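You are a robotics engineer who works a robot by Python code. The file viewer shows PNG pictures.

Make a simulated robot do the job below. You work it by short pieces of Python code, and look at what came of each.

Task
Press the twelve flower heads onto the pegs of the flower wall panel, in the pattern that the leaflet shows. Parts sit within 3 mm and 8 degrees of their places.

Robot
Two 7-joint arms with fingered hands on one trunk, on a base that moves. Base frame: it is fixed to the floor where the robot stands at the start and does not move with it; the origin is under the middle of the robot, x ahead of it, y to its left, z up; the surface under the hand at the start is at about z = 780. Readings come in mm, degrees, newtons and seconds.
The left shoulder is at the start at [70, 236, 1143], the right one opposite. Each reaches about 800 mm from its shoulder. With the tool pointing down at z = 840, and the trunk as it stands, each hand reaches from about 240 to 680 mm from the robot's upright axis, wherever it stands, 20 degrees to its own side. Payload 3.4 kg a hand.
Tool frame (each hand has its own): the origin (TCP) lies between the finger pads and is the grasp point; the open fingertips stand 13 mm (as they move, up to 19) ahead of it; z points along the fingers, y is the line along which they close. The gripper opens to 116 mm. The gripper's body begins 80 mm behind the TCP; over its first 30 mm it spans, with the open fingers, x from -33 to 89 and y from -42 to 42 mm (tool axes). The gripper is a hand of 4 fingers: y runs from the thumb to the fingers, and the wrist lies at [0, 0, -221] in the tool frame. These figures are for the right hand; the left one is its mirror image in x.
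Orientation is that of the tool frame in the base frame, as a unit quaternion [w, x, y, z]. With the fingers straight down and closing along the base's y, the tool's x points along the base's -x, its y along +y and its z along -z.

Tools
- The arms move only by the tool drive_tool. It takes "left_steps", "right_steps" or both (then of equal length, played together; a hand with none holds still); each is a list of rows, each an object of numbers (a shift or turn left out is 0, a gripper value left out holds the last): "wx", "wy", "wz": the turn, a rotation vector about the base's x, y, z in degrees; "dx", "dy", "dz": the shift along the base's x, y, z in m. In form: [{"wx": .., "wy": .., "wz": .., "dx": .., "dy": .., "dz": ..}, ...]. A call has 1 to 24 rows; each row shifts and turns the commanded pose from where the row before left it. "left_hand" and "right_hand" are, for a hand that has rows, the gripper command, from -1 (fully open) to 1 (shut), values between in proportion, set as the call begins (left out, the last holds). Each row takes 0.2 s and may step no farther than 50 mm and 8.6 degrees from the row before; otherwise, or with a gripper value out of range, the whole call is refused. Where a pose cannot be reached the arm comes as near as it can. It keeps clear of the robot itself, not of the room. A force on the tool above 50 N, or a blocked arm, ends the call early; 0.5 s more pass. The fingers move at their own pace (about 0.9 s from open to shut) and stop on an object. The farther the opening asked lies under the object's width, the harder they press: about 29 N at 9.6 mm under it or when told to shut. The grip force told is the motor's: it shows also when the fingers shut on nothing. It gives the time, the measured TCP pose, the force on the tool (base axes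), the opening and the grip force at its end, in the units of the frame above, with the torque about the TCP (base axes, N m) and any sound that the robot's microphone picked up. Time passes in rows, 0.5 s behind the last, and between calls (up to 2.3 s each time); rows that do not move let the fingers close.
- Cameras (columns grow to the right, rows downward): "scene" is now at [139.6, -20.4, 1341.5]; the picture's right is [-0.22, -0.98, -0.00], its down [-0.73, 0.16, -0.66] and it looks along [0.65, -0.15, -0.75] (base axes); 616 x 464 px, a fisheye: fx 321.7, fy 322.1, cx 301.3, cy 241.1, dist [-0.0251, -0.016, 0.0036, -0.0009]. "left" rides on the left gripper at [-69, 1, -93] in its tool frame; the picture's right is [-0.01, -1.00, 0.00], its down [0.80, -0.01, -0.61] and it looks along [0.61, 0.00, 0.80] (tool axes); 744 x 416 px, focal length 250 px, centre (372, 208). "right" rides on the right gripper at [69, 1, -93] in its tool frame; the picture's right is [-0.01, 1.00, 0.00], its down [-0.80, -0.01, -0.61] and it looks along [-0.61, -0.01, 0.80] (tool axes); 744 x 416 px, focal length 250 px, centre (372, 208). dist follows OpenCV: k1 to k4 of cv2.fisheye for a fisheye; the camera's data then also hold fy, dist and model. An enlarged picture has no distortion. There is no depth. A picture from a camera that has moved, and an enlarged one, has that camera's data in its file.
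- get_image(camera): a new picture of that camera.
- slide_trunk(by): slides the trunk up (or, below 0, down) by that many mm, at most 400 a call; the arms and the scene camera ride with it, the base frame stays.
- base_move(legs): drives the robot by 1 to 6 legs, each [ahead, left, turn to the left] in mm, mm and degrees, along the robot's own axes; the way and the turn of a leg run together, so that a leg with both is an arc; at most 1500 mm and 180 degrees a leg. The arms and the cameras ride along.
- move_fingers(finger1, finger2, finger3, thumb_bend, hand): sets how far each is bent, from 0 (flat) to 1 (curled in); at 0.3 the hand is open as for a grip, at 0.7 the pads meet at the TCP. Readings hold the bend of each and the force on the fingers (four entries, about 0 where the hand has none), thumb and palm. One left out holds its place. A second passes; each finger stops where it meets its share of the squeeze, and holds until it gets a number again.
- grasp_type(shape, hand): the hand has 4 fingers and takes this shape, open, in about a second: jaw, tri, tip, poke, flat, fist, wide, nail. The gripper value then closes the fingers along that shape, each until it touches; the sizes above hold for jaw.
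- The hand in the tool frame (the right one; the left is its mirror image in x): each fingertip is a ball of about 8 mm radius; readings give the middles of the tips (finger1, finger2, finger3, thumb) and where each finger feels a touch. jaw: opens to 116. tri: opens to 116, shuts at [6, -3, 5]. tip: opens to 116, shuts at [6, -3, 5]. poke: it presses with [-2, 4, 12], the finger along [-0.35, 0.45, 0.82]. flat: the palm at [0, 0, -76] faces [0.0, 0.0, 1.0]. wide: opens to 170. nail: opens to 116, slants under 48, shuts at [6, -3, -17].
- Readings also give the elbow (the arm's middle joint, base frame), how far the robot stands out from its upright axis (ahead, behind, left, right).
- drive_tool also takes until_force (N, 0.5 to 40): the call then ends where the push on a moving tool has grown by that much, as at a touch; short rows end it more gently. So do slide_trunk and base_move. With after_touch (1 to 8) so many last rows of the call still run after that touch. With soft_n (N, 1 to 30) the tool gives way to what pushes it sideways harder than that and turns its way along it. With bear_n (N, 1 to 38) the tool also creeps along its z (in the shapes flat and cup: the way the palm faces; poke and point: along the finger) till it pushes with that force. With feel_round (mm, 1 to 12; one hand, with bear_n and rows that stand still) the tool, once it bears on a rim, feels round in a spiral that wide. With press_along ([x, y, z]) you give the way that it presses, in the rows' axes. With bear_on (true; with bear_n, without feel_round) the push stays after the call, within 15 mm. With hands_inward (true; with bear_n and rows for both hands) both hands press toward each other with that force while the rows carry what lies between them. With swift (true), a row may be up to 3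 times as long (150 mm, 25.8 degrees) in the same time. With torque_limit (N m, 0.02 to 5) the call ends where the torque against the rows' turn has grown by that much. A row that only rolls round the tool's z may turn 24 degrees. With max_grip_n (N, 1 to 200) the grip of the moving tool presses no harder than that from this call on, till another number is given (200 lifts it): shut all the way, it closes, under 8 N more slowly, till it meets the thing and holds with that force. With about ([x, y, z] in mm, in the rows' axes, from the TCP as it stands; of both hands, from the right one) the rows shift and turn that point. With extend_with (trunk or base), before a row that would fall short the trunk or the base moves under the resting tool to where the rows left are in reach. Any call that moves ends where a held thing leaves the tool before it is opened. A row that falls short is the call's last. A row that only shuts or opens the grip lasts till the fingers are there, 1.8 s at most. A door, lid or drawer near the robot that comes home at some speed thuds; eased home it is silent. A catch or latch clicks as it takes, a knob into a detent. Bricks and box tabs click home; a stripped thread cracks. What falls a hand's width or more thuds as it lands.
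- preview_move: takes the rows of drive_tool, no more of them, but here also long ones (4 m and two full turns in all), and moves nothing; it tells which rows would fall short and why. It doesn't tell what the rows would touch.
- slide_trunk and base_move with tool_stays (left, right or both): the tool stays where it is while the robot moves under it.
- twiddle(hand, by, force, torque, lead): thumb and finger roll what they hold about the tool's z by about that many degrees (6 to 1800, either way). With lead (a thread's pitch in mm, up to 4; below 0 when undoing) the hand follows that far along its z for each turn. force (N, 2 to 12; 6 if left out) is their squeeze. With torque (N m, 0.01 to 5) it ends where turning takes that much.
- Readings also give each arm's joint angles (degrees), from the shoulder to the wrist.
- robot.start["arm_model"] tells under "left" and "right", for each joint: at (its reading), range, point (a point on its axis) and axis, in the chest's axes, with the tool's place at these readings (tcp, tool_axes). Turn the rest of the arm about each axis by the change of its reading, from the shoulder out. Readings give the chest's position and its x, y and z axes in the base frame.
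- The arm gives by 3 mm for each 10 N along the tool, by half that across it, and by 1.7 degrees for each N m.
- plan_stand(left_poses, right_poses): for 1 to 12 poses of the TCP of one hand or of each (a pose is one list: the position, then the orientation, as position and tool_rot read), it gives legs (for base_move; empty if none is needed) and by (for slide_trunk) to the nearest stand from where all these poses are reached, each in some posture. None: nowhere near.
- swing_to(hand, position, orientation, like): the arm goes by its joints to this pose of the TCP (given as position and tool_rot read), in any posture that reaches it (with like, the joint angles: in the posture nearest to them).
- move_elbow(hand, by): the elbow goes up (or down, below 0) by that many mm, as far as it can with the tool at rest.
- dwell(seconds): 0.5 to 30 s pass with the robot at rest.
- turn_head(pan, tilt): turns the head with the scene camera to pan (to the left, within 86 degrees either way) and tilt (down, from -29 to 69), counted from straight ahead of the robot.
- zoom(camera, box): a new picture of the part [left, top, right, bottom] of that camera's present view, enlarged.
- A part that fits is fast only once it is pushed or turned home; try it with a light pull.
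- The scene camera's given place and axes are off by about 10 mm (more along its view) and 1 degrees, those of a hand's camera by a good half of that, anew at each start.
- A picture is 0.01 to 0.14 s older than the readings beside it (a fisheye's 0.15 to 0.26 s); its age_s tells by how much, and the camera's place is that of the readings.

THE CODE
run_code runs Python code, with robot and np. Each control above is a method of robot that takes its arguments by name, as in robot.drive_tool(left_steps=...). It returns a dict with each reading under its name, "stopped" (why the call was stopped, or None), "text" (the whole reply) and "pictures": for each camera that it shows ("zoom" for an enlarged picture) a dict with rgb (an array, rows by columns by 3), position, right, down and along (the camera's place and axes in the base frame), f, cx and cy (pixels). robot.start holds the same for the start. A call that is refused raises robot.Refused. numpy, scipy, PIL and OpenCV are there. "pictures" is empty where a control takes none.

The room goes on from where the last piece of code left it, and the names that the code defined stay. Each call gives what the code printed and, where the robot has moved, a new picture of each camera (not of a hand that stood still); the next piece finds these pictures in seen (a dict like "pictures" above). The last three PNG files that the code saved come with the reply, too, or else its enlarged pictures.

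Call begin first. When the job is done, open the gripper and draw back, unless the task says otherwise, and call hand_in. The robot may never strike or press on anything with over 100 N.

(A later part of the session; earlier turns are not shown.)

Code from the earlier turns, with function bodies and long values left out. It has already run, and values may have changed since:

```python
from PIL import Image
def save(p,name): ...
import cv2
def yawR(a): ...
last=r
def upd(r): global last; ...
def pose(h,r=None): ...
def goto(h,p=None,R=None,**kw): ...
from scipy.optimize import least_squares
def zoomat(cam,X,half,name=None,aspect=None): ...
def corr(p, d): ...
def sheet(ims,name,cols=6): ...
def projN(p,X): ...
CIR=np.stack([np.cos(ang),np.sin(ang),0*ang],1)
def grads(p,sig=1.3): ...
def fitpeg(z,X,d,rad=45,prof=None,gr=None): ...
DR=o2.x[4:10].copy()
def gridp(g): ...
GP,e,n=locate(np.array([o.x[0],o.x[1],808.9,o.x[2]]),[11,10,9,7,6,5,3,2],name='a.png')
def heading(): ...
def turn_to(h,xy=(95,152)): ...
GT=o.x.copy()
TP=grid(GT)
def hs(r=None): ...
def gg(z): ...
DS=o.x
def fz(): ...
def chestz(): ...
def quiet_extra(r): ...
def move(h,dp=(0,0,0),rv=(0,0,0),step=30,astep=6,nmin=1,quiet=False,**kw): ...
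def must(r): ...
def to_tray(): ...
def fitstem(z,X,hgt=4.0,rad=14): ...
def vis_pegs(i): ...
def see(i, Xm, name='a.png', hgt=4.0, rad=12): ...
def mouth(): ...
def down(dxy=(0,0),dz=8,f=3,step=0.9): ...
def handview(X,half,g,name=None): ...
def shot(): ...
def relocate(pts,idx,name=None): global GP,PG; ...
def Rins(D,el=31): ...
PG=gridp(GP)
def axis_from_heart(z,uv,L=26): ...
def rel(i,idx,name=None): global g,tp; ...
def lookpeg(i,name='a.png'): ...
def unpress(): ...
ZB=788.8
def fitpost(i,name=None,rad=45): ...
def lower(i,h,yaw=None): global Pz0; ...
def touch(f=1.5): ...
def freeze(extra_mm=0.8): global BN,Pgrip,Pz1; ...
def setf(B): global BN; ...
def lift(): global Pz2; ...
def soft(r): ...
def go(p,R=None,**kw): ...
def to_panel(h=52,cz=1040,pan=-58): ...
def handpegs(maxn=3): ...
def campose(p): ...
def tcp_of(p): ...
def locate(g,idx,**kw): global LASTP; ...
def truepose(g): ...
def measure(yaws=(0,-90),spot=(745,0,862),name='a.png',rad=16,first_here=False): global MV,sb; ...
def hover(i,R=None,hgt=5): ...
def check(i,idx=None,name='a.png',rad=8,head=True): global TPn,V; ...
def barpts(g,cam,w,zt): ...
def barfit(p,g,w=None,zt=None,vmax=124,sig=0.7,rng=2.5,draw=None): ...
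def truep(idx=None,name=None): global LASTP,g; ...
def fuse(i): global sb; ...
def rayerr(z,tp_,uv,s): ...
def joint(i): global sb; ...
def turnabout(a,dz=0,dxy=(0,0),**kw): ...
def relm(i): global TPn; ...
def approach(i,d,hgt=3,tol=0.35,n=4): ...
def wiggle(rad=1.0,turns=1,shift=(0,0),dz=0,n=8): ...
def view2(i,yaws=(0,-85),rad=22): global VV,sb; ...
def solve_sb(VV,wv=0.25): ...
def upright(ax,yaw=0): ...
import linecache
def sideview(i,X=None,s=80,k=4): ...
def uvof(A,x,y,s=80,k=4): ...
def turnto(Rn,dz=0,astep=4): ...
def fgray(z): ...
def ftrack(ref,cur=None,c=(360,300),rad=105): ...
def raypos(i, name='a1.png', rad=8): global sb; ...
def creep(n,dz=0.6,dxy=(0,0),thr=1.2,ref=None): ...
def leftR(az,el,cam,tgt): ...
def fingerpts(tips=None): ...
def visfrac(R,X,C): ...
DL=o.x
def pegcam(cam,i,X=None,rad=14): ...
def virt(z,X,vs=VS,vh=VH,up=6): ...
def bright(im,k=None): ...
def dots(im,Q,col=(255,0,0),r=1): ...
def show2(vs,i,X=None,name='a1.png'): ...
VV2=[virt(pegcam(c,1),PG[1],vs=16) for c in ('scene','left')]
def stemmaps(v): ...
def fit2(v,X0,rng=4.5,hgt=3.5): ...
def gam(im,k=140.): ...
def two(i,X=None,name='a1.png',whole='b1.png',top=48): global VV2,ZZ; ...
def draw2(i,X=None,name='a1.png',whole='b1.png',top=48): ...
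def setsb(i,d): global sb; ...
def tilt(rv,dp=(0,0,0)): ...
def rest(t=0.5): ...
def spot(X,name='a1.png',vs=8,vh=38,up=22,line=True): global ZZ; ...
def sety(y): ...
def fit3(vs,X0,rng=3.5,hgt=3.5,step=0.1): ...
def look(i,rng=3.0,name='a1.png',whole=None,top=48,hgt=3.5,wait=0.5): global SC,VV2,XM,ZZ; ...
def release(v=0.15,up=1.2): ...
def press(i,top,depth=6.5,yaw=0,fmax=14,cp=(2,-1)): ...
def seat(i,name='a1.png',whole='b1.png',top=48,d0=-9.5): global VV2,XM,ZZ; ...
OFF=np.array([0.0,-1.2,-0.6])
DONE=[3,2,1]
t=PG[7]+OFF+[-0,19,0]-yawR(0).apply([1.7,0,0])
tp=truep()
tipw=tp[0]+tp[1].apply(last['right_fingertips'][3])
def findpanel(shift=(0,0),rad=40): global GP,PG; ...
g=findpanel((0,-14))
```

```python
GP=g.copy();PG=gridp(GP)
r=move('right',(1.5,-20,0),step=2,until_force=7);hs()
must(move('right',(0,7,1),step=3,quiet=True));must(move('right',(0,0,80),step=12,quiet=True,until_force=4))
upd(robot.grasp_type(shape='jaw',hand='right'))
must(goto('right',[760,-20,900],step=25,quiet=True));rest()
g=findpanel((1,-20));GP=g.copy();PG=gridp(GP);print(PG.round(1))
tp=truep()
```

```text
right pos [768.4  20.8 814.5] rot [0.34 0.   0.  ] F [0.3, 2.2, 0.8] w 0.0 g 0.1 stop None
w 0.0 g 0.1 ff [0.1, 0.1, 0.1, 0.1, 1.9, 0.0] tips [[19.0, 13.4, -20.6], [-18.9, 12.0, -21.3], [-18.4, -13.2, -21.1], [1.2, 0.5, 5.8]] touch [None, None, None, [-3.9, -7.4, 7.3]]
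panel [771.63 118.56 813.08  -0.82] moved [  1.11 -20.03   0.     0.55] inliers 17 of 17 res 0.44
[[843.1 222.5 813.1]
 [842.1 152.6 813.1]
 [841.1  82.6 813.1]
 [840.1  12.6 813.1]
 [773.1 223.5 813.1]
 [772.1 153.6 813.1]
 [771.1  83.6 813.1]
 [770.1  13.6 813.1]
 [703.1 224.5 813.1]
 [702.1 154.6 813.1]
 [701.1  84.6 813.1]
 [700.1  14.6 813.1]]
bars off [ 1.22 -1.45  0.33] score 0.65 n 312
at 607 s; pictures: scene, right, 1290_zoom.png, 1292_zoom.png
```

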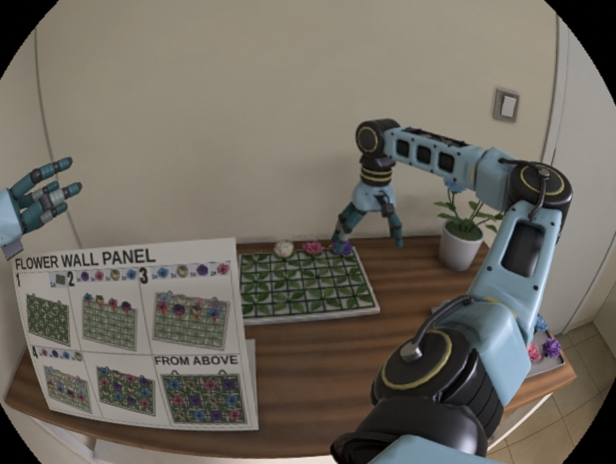

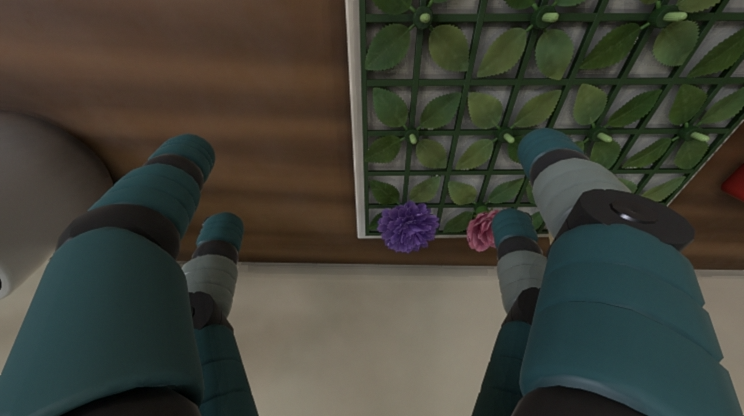

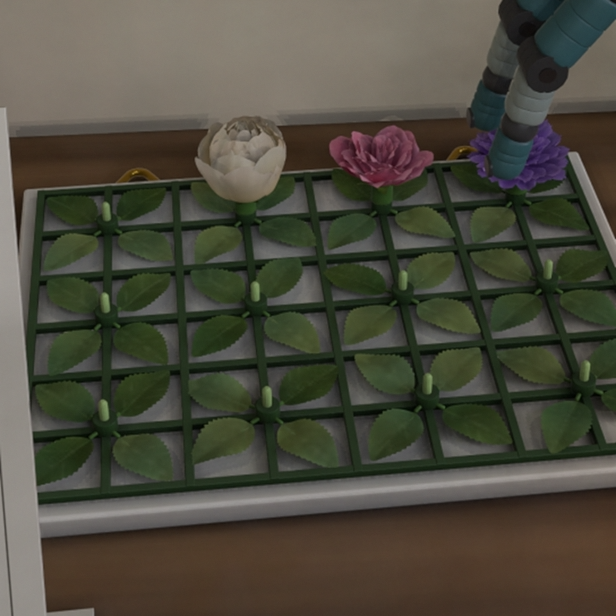

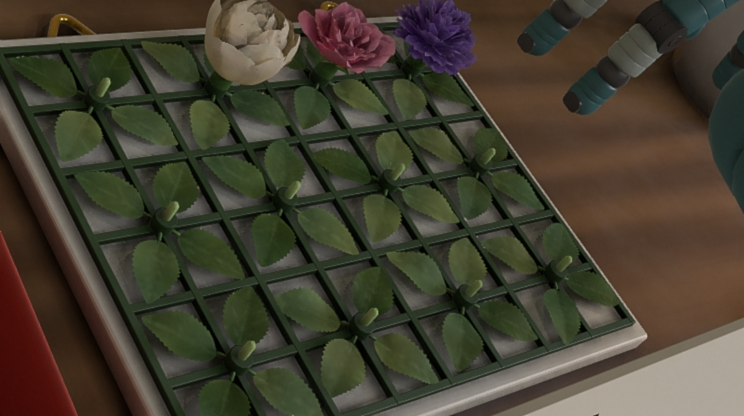

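```python
PLV=np.array([595,478,1140.])
def to_tray():
    p,R=pose('right')
    if p[2]<890: must(goto('right',[p[0],p[1],900],quiet=True,step=15))
    must(goto('right',[720,40,905],yawR(0),quiet=True,step=30,astep=8))
    if abs(chestz()-1143)>15: must(upd(robot.slide_trunk(by=float(1143-chestz()))))
    assert pose('left')[0][2]>1190
    a=np.radians(heading()-66)
    must(goto('right',[95+525*np.cos(a),152+525*np.sin(a),970],yawR(heading()-40),quiet=True))
    must(turn_to(3));upd(robot.turn_head(pan=-42,tilt=45))
    print(last['right_joint angles'],last['right_elbow'],'left',pose('left')[0])
to_tray()
r=upd(robot.drive_tool(right_steps=[{}],right_hand=0.0,max_grip_n=10))
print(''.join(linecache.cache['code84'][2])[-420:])
z=zoomat('scene',TP[8]+[20,-30,20],52,'a1.png');z=zoomat('left',TP[5]+[0,0,20],80,'b1.png')
```

```text
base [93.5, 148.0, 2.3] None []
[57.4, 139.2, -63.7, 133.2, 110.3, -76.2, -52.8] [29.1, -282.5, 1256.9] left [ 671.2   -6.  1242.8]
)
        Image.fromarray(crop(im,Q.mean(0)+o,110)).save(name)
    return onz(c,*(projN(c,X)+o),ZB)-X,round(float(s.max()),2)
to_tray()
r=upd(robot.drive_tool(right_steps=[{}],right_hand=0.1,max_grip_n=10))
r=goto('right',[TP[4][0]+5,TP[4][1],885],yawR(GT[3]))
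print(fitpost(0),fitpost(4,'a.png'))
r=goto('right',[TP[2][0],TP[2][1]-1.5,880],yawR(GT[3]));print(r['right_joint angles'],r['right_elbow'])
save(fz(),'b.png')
at 617 s; pictures: scene, right, left, a1.png, b1.png
```

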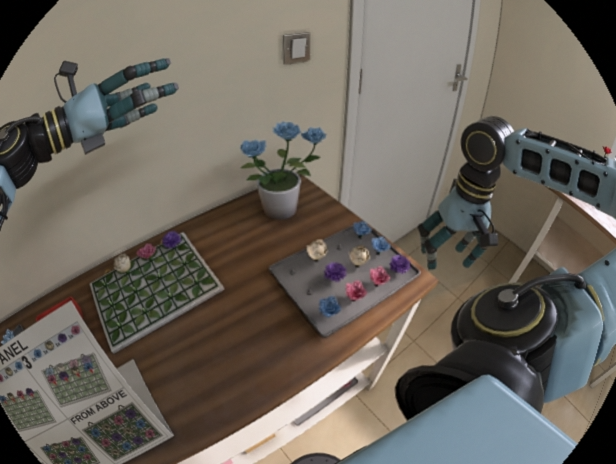

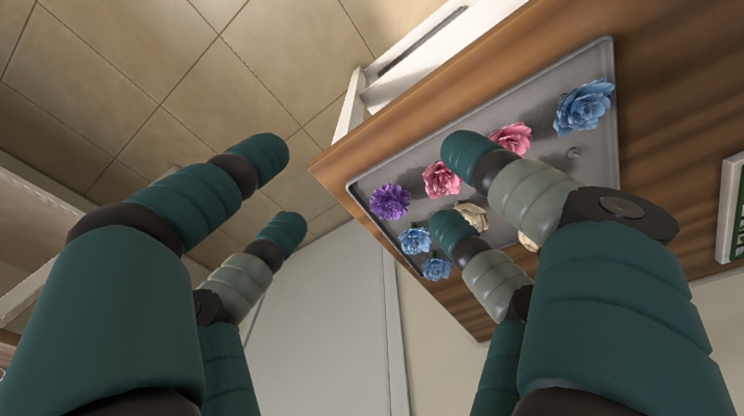

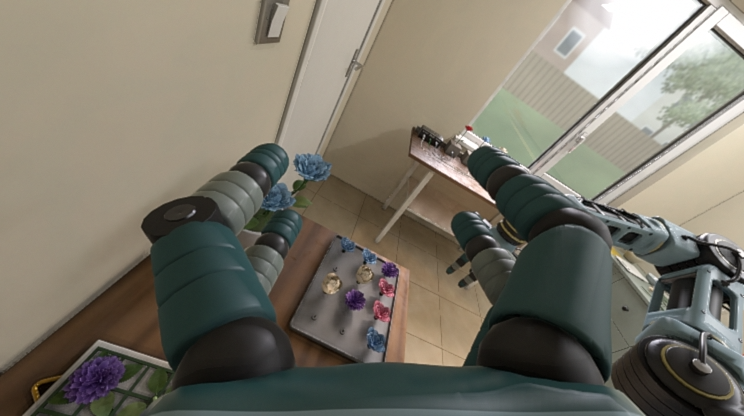

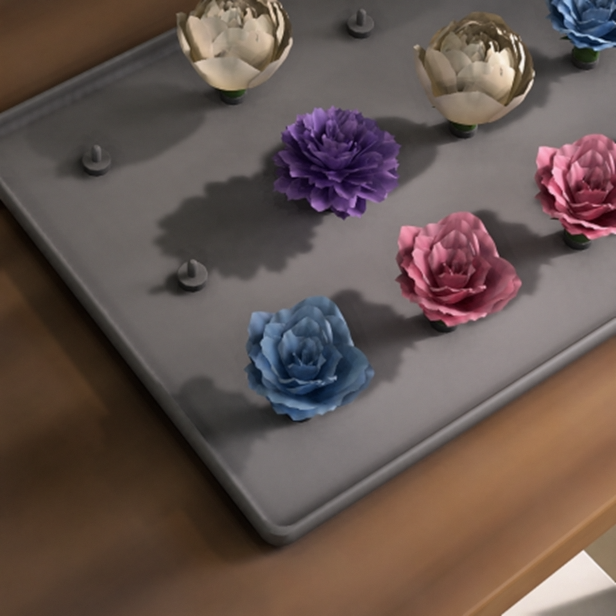

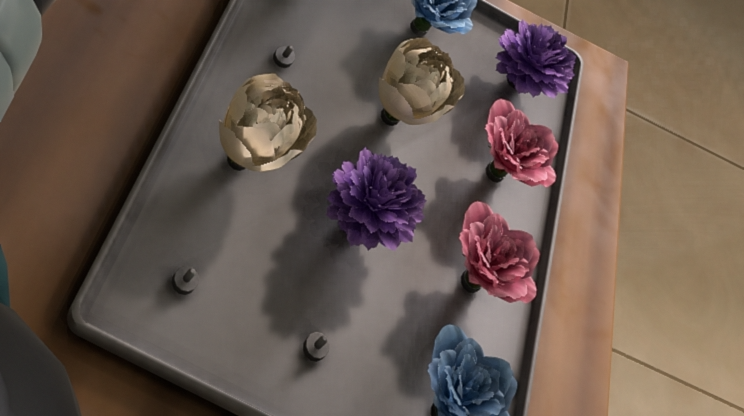

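```python
r=must(goto('right',[TP[4][0]+5,TP[4][1],885],yawR(GT[3])));rest()
a,b=fitpost(0),fitpost(4,'a1.png');print(a,b)
r=must(goto('right',[TP[8][0],TP[8][1],875],yawR(GT[3])));rest();print(r['right_joint angles'],r['right_elbow'])
print(fitpost(4,'b1.png'))
```

```text
right pos [ 528.6 -173.   885.3] rot [-0.34  0.11 -5.96] F [0.4, -0.3, -0.6] w 57.6 g 0.1 stop None
(array([-1.01, -2.41,  0.  ]), 0.88) (array([-0.87, -2.3 ,  0.  ]), 0.98)
right pos [ 459.4 -162.6  873.5] rot [ 0.23 -0.23 -5.84] F [-0.7, -0.6, 0.0] w 57.6 g 0.1 stop None
[37.5, 87.9, -46.5, 130.3, 82.6, -83.9, -39.8] [219.6, -351.0, 1130.7]
(array([ 0.05, -1.01,  0.  ]), 0.83)
at 623 s; pictures: scene, right, a1.png, b1.png
```

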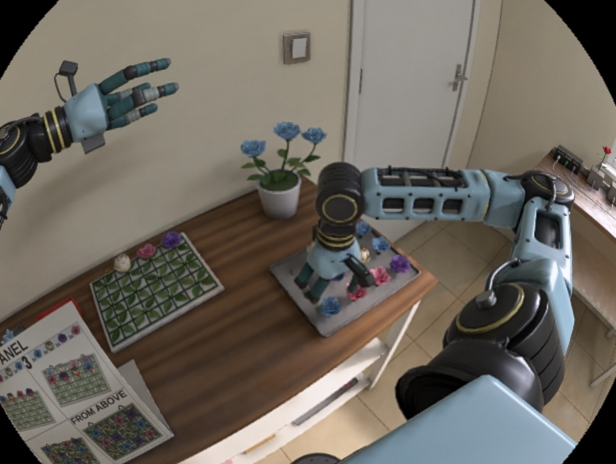

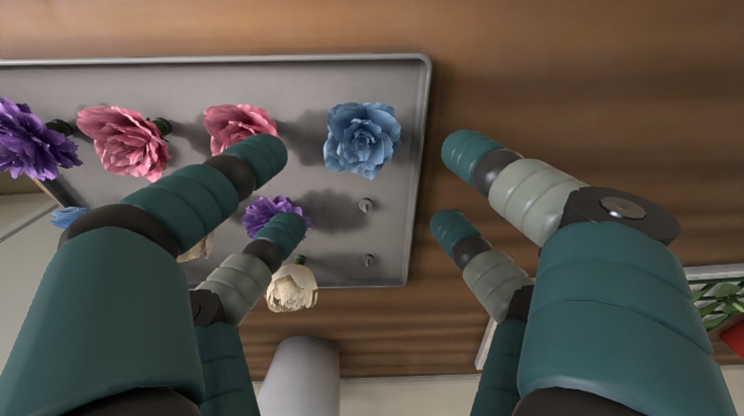

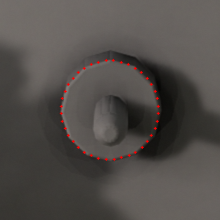

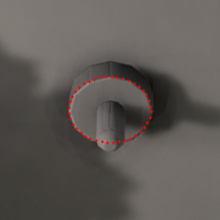

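```python
TOFF=np.array([-0.5,-1.7])
def lower(i,h,yaw=None):
    global Pz0
    R=yawR(GT[3] if yaw is None else yaw);t=TP[i][:2]+TOFF
    must(goto('right',[t[0],t[1],ZB+66],R,step=15,quiet=True));rest()
    r=goto('right',[t[0],t[1],ZB+h+4.8],R,step=5,until_force=3);rest();print('ff',last['right_finger forces'],pose('right')[0]-[t[0],t[1],ZB+h+4.8])
    Pz0=fz();return r
def touches(n=3,dt=0.5):
    T=[]
    for k in range(n):
        r=rest(dt);t=r.get('right_touch')
        if t: T.append([x if x else [np.nan]*3 for x in t])
    T=np.nanmean(np.array(T,float),0) if T else np.full((4,3),np.nan);tips=np.array(last['right_fingertips'])
    print('h %.1f'%(pose('right')[0][2]-4.8-ZB),'y',np.abs(tips[:,1]),'mean %.2f'%np.abs(tips[:,1]).mean(),'tipz %.2f'%tips[:,2].mean(),'touch z',T[:,2].round(1),'r',np.hypot(T[:,0],T[:,1]).round(1),'ff',last['right_finger forces'],'Fz',last['right_mean force'][2]);return T
r=upd(robot.drive_tool(right_steps=[{}],right_hand=0.1,max_grip_n=10))
r=lower(8,33);F=[Pz0]
for h in (33,30,27):
    if h!=33:
        r=upd(robot.drive_tool(right_steps=[{}],right_hand=0.25,max_grip_n=10));soft(move('right',(0,0,-3),step=1.5,quiet=True))
    r=upd(robot.drive_tool(right_steps=[{}]*2,right_hand=0.75,max_grip_n=4));rest(0.6);T=touches();F.append(fz())
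r=upd(robot.drive_tool(right_steps=[{}],right_hand=0.25,max_grip_n=10))
sheet([gg(z) for z in F],'a1.png',2)
```

```text
right pos [ 456.1 -166.7  826.1] rot [ 0.   -0.23 -5.73] F [-0.1, 0.6, 0.1] w 52.4 g 0.1 stop None
ff [0.0, 0.0, 0.0, 0.1, 0.0, 0.0] [-0.47  0.31 -0.4 ]
h 32.2 y [16.7 18.8 22.2 17.2] mean 18.73 tipz 3.70 touch z [3.8 6.2 8.3 8.1] r [19.3 19.9 25.1 20.4] ff [1.8, 2.5, 4.1, 0.0, 0.9, 0.0] Fz 3.05
code155:14: RuntimeWarning: Mean of empty slice
  T=np.nanmean(np.array(T,float),0) if T else np.full((4,3),np.nan);tips=np.array(last['right_fingertips'])
h 29.4 y [17.8 21.6 24.9 20.3] mean 21.15 tipz 4.20 touch z [nan 6.2 9.2 nan] r [ nan 23.  25.9  nan] ff [0.0, 1.9, 2.7, 0.1, 0.0, 0.1] Fz 0.94
h 25.0 y [15.8 23.7 22.7 16. ] mean 19.55 tipz 4.67 touch z [-2.   5.9  6.   5.4] r [19.3 24.7 26.9 17.6] ff [0.9, 3.7, 3.1, 0.0, 0.6, 0.0] Fz -0.11
at 643 s; pictures: scene, right, a1.png
```

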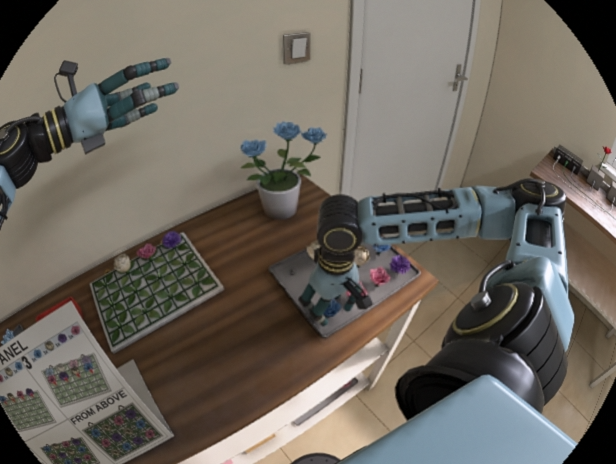

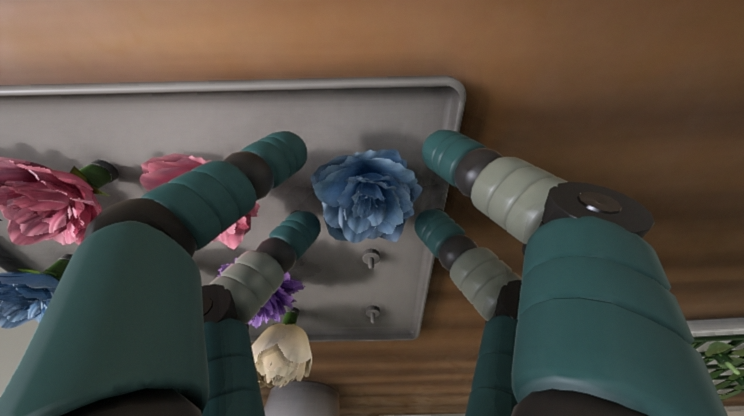

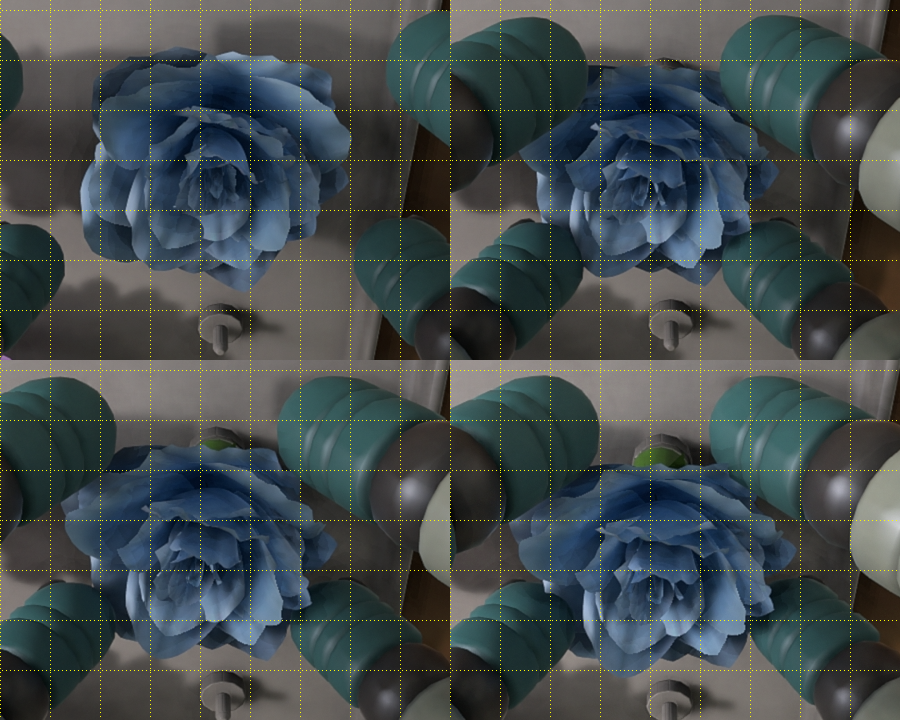

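```python
soft(move('right',(0,0,1.5),quiet=True));rest()
def relpost(j):
    p=robot.get_image(camera='right')['pictures']['right'];o,s=fitpost(j);t,R=tcp_of(p);return TP[j][:2]+o[:2]-t[:2],t[2],s
a=relpost(4);print(a,'flower rel TCP',a[0]+TP[8][:2]-TP[4][:2],pose('right')[0])
z=fz();c=corr(z,DR);tp=tcp_of(z);im=gam(z['rgb'],150.)
h=tp[0][2]-ZB
for hh,rr,col in((26.5,24,(255,0,0)),(35,4,(255,255,0)),(0,5.85,(0,255,0))):
    dots(im,projN(c,np.array([tp[0][0],tp[0][1],ZB+hh])+rr*CIR),col,1)
Image.fromarray(cv2.resize(im,None,fx=1.6,fy=1.6)).save('a1.png');print(h)
spot(np.r_[TP[8][:2]+TOFF,ZB],name='b1.png',line=True)
```

```text
(array([70.2 , -6.68]), np.float64(820.1778751692522), 0.74) flower rel TCP [1.49 0.25] [ 455.3 -165.8  820. ]
31.377875169252206
at 644 s; pictures: scene, a1.png, b1.png
```

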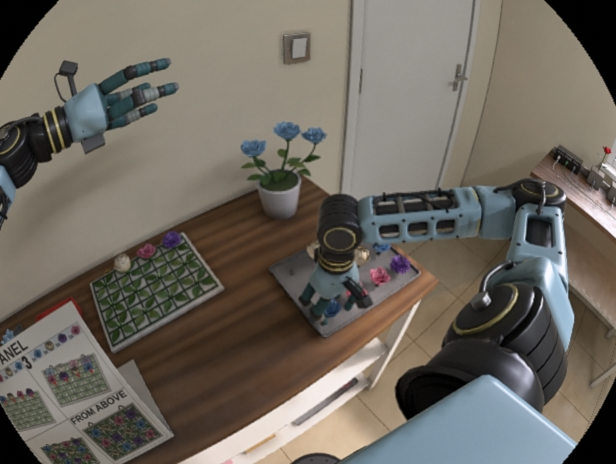

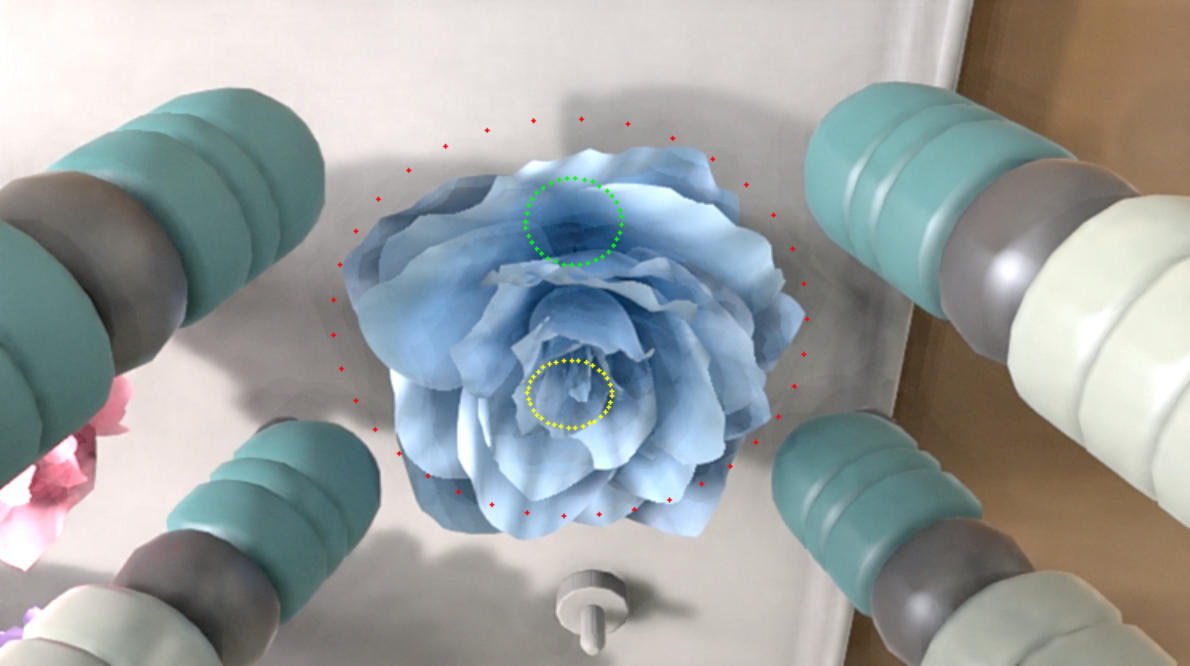

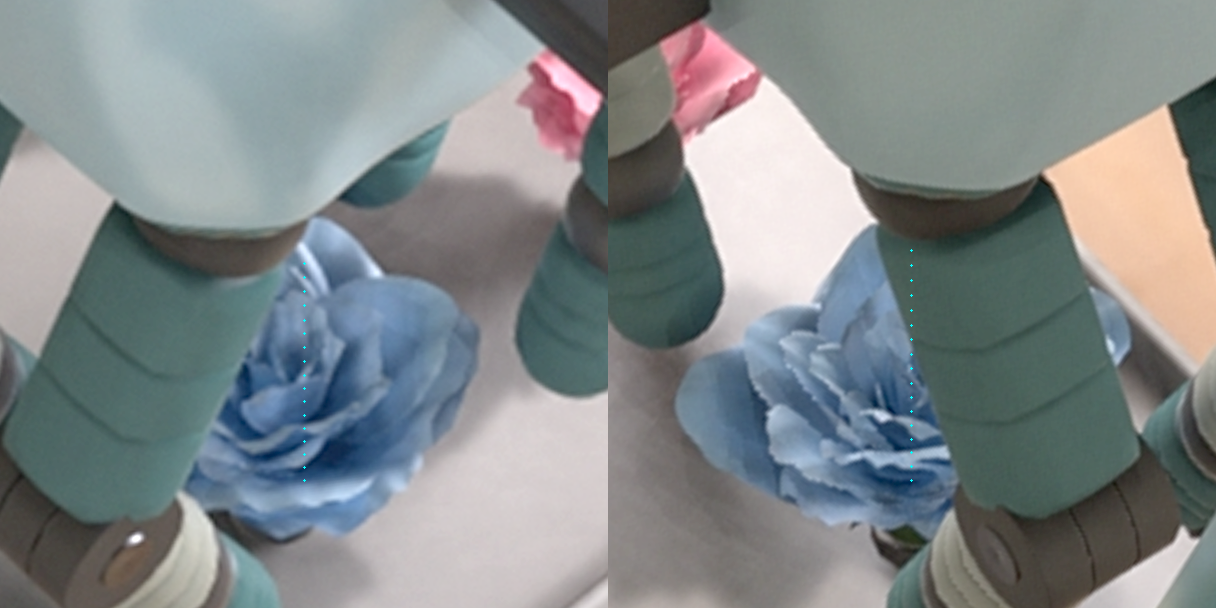

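```python
soft(move('right',(2.2,0,0),quiet=True));r=upd(robot.drive_tool(right_steps=[{}],max_grip_n=30))
F=[]
for y in (24,22.3,21,20,19,18):
    r=sety(y);F.append(fz());ff=np.array(r['right_finger forces'])[[0,1,2,4]];print('   cmd',y,'F',r['right_force'])
    if ff.sum()>14:break
T=touches(2)
sheet([gg(z) for z in F[-3:]],'a1.png',3)
```

```text
w 33.8 g 1.8 ff [0.3, 0.3, 1.2, 0.0, 0.0, 0.0] tips [[19.0, 25.2, 5.4], [-19.4, 24.8, 4.6], [-19.9, -24.2, 4.4], [19.3, -23.6, 4.8]] touch [None, [-14.9, 18.2, 4.3], [-16.8, -16.9, 6.8], None]
   cmd 24 F [0.0, -0.8, -0.2]
w 29.4 g 5.8 ff [2.6, 3.2, 4.5, 0.1, 2.4, 0.1] tips [[19.7, 22.0, 4.7], [-19.0, 22.9, 4.9], [-18.3, -23.6, 4.7], [17.9, -23.7, 5.3]] touch [[15.1, 17.5, 3.2], [-14.9, 16.7, 3.8], [-16.9, -17.5, 6.9], [12.6, -19.1, 4.0]]
   cmd 22.3 F [0.7, -0.2, -0.4]
w 30.7 g 4.0 ff [0.2, 2.3, 2.9, 0.0, 1.8, 0.1] tips [[19.1, 23.3, 4.0], [-18.4, 23.5, 5.2], [-18.6, -22.1, 4.7], [18.3, -21.7, 4.1]] touch [None, [-16.5, 17.5, 3.1], [-16.7, -16.6, 6.6], [12.9, -17.6, 3.9]]
   cmd 21 F [1.0, -0.6, 0.4]
w 27.3 g 0.0 ff [0.1, 0.0, 0.0, 0.1, 0.0, 0.1] tips [[18.9, 20.5, 4.7], [-19.2, 21.3, 5.7], [-18.6, -22.1, 4.7], [19.1, -20.8, 5.1]] touch None
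   cmd 20 F [0.1, -0.8, 0.6]
w 23.6 g 0.1 ff [0.0, 0.0, 0.1, 0.0, 0.1, 0.0] tips [[18.9, 19.1, 4.6], [-18.3, 20.2, 4.7], [-18.7, -20.1, 4.6], [19.4, -18.9, 5.3]] touch None
   cmd 19 F [-0.5, -1.3, 0.0]
w 21.8 g 0.1 ff [0.0, 0.0, 0.1, 0.1, 0.0, 0.0] tips [[18.9, 19.1, 4.6], [-18.9, 17.6, 5.1], [-18.9, -18.4, 5.3], [19.6, -17.5, 5.0]] touch None
   cmd 18 F [1.1, -0.1, -0.2]
h 28.1 y [19.1 17.6 18.4 17.5] mean 18.15 tipz 5.00 touch z [nan nan nan nan] r [nan nan nan nan] ff [0.0, 0.0, 0.0, 0.1, 0.0, 0.0] Fz 0.04
at 653 s; pictures: scene, right, a1.png
```

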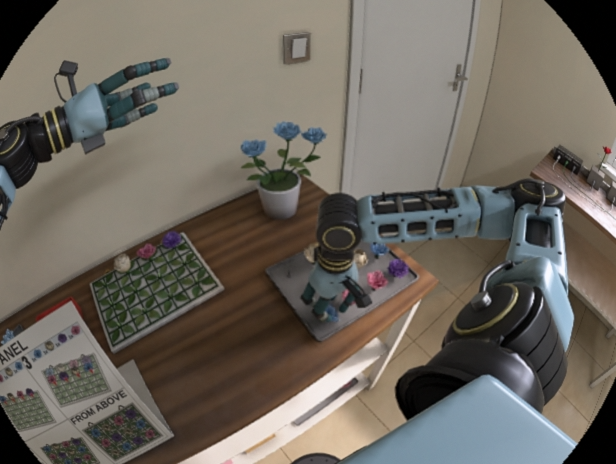

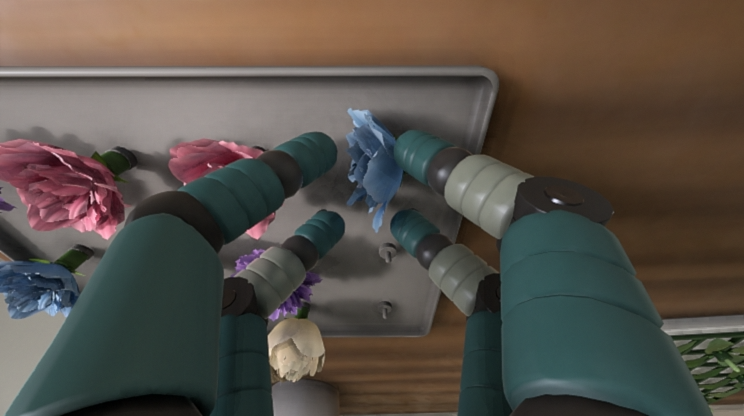

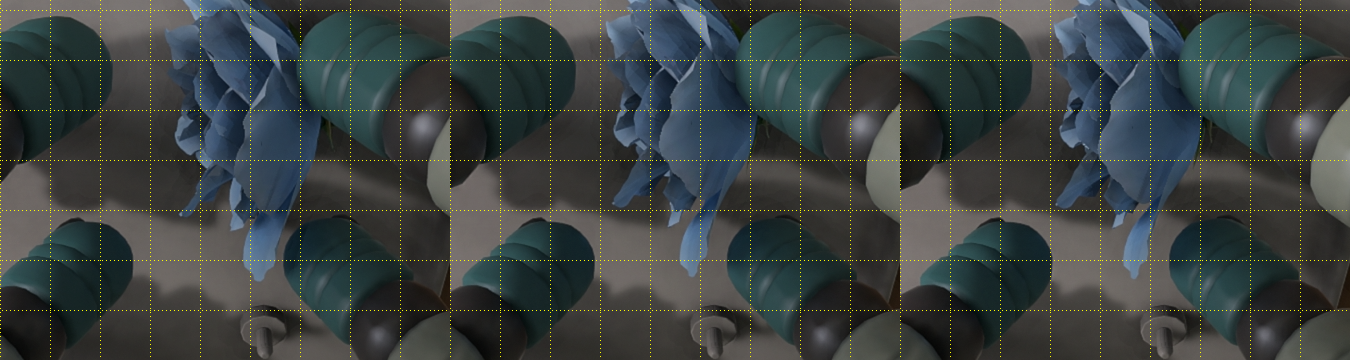

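```python
r=must(move('right',(0,0,12),step=3,until_force=2.5,quiet=True));r=upd(robot.drive_tool(right_steps=[{}],right_hand=-0.3))
r=must(move('right',(25,0,35),step=10,quiet=True));rest()
H1=robot.zoom(camera='right',box=[232,40,512,197])['pictures']['zoom'];save(H1,'a1.png')
S1=zoomat('scene',TP[8]+[0,0,10],52,'b1.png')
print(fitpost(0,rad=120),fitpost(4,rad=120))
```

```text
Traceback (most recent call last):
  File "code158", line 6, in <module>
    print(fitpost(0,rad=120),fitpost(4,rad=120))
          ~~~~~~~^^^^^^^^^^^
  File "code84", line 14, in fitpost
    a=np.arange(-rad,rad+.1,1.);offs=np.stack(np.meshgrid(a,a),-1).reshape(-1,2);s=sc(offs);o=offs[s.argmax()]
                                                                                   ~~^^^^^^
  File "code84", line 13, in sc
    return np.tanh(-(samp(gx,QQ)*N[None,:,0]+samp(gy,QQ)*N[None,:,1])/0.04).mean(1)
                     ~~~~^^^^^^^
  File "code21", line 25, in samp
    return cv2.remap(A,Q[...,0].astype(np.float32).reshape(-1,Q.shape[-2]),Q[...,1].astype(np.float32).reshape(-1,Q.shape[-2]),cv2.INTER_LINEAR)
           ~~~~~~~~~^^^^^^^^^^^^^^^^^^^^^^^^^^^^^^^^^^^^^^^^^^^^^^^^^^^^^^^^^^^^^^^^^^^^^^^^^^^^^^^^^^^^^^^^^^^^^^^^^^^^^^^^^^^^^^^^^^^^^^^^^^^^
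cv2.error: OpenCV(4.12.0) /io/opencv/modules/imgproc/src/imgwarp.cpp:1713: error: (-215:Assertion failed) dst.cols < SHRT_MAX && dst.rows < SHRT_MAX && src.cols < SHRT_MAX && src.rows < SHRT_MAX in function 'remap'
at 657 s; pictures: scene, right, a1.png, b1.png
```

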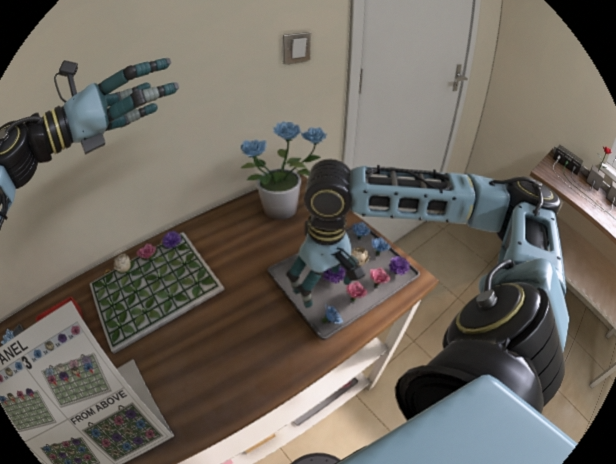

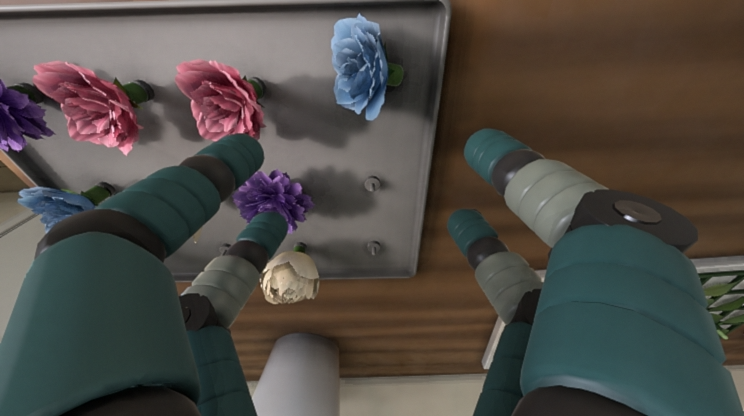

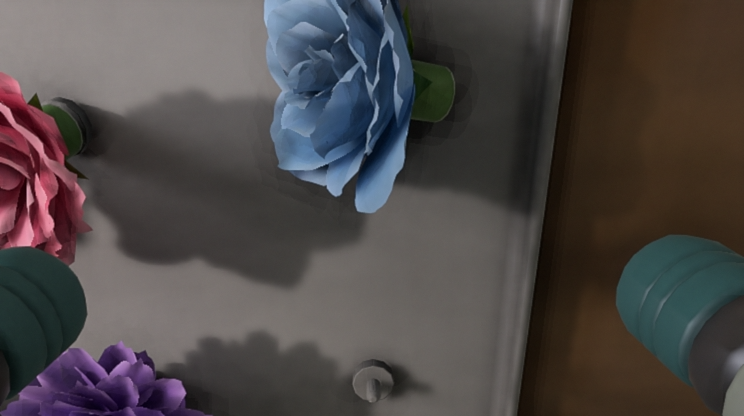

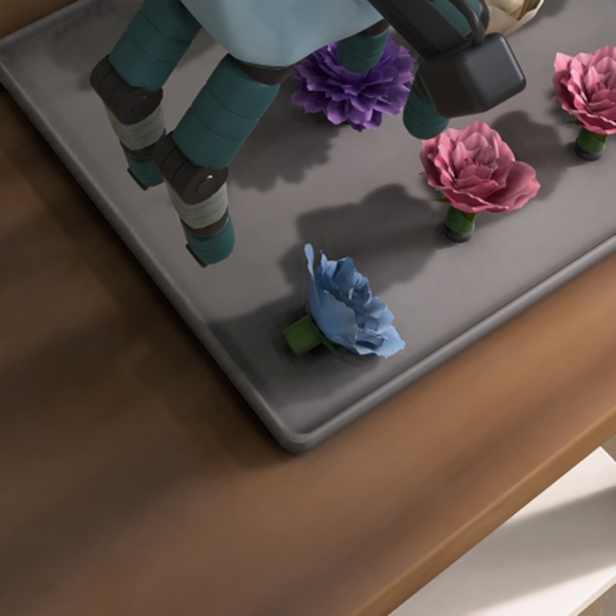

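```python
r=must(goto('right',[540,-110,905],yawR(GT[3]),quiet=True))
r=upd(robot.drive_tool(right_steps=[{}],max_grip_n=15));ims=[]
for b in ((0.62,0.8),(0.665,0.9),(0.665,1.0)):
    r=setf([b[0],b[1],b[1],b[0]]);print(r['right_bend']);ims.append(np.asarray(robot.get_image(camera='right')['pictures']['right']['rgb']).astype(np.uint8))
sheet(ims,'a1.png',2)
p,R=pose('right');spot(p+[0,0,0],name='b1.png',line=False,vs=4,vh=80,up=40)
```

```text
w 25.6 g 0.0 ff [0.1, 0.1, 0.0, 0.0, 0.1, 0.1] tips [[19.2, 20.9, 5.1], [-19.3, 14.3, 2.0], [-18.9, -14.1, 1.7], [19.4, -20.0, 5.0]] touch None
[0.61, 0.67, 0.67, 0.62]
w 13.4 g 0.0 ff [0.1, 0.0, 0.0, 0.0, 0.0, 0.0] tips [[19.0, 14.2, 5.3], [-18.5, 5.5, -1.4], [-18.8, -6.1, -2.7], [18.2, -13.8, 5.2]] touch None
[0.66, 0.72, 0.72, 0.66]
w 13.4 g 0.1 ff [0.1, 0.0, 0.0, 0.1, 0.0, 0.0] tips [[19.0, 14.2, 5.3], [-18.5, 5.5, -1.4], [-18.8, -6.1, -2.7], [18.2, -13.8, 5.2]] touch None
[0.66, 0.72, 0.72, 0.66]
at 662 s; pictures: scene, right, a1.png, b1.png
```

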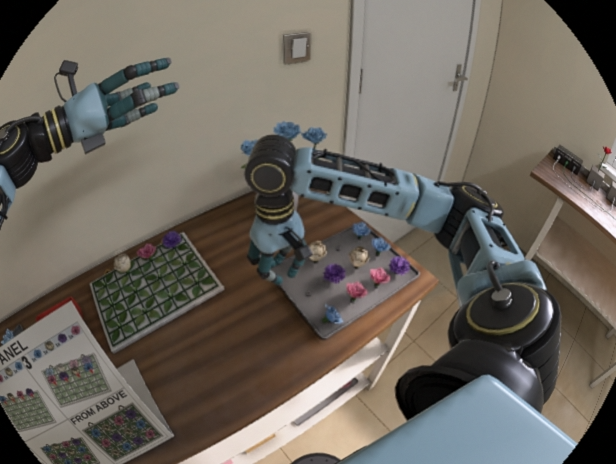

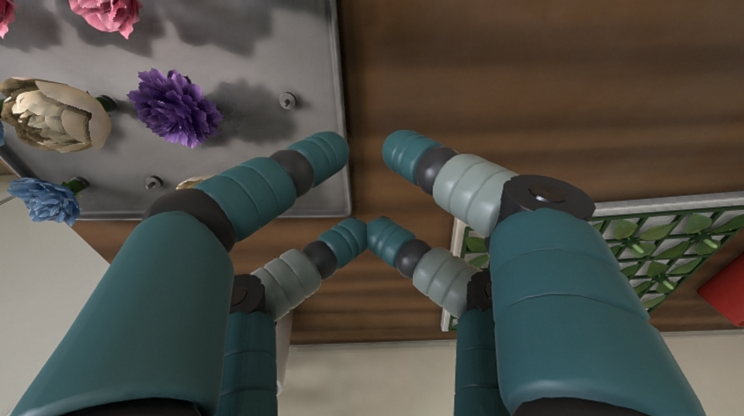

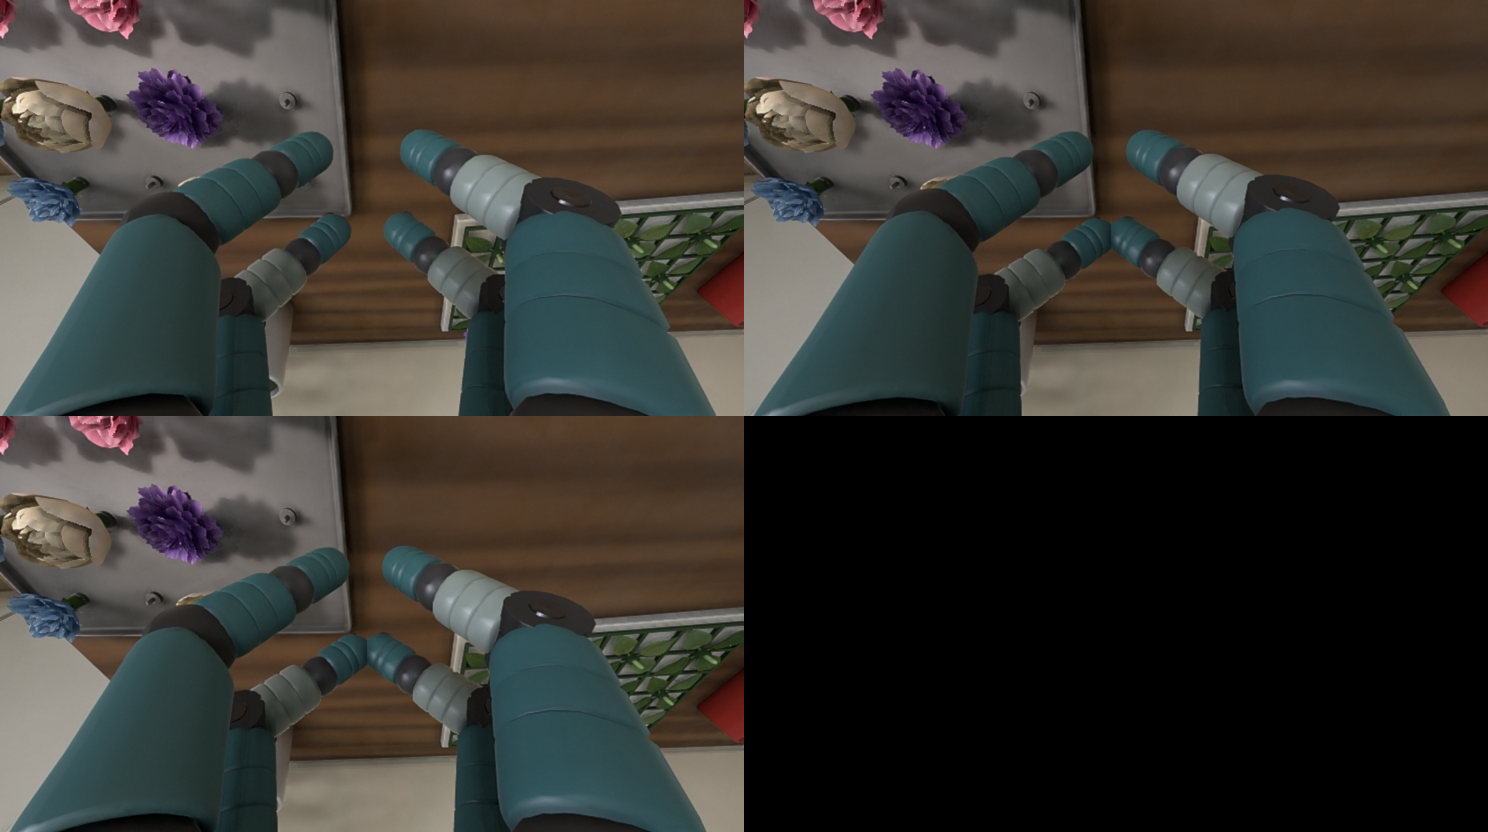

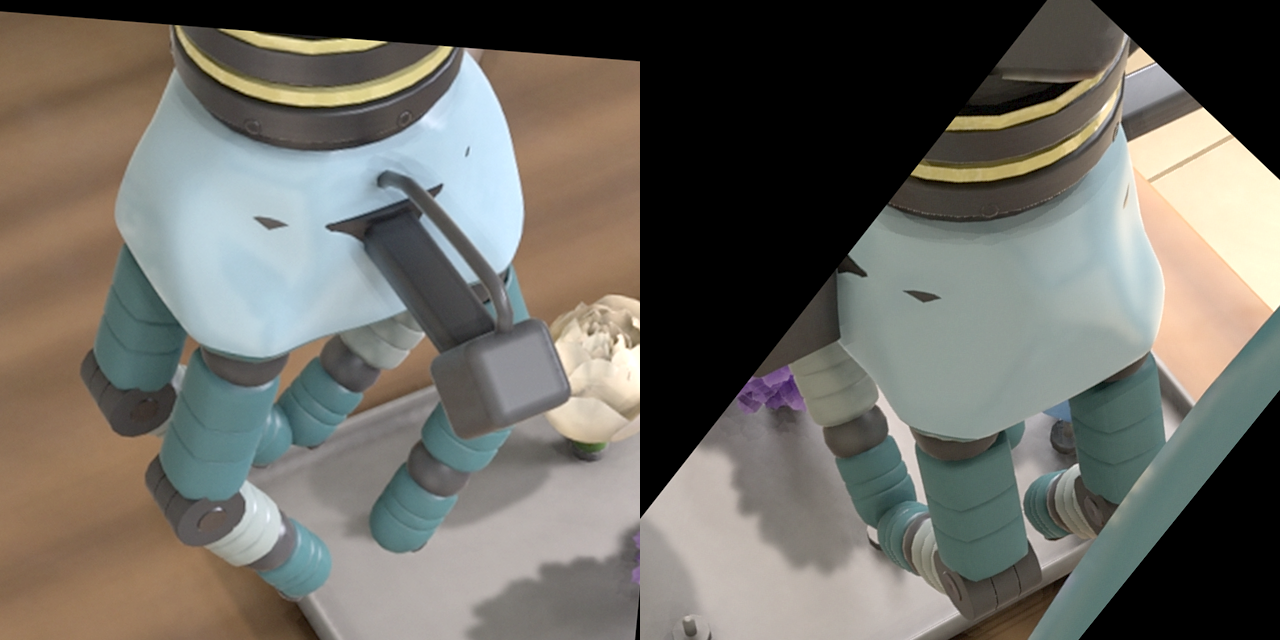

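```python
ims=[]
def snap(): ims.append(np.asarray(robot.get_image(camera='right')['pictures']['right']['rgb']).astype(np.uint8))
def pinchy(y,y2=None):
    y2=y if y2 is None else y2
    r=upd(robot.move_fingers(finger1=float(0.3+(66-y)/145),thumb_bend=float(0.3+(66-y2)/145),hand='right'));hs();return r
upd(robot.grasp_type(shape='nail',hand='right'));r=upd(robot.drive_tool(right_steps=[{}],right_hand=0.85));hs();snap()
pinchy(20);snap()
upd(robot.grasp_type(shape='poke',hand='right'));hs();snap()
pinchy(20);snap()
sheet(ims,'a1.png',2)
```

```text
w 8.0 g 0.1 ff [0.0, 0.0, 0.0, 0.0, 0.0, 0.0] tips [[19.7, 12.2, -16.8], [-19.1, 12.8, -17.5], [-19.2, -12.7, -16.7], [19.0, -12.2, -16.8]] touch None
w 4.5 g 0.1 ff [0.0, 0.0, 0.0, 0.0, 0.0, 0.1] tips [[18.9, 4.3, -13.0], [-19.1, 12.8, -17.5], [-19.2, -12.7, -16.7], [19.3, -11.5, -1.4]] touch None
w 0.0 g 0.1 ff [0.0, 0.0, 0.0, 0.0, 0.0, 0.0] tips [[18.9, 11.6, -17.5], [-19.7, 10.8, -18.9], [-19.3, -11.8, -19.5], [3.2, 3.9, 5.8]] touch None
w 13.6 g 0.0 ff [0.1, 0.0, 0.0, 0.1, 0.0, 0.0] tips [[19.8, 2.1, -16.5], [-18.8, 11.9, -21.4], [-18.5, -13.2, -21.0], [18.7, -16.7, 5.5]] touch None
at 670 s; pictures: scene, a1.png
```

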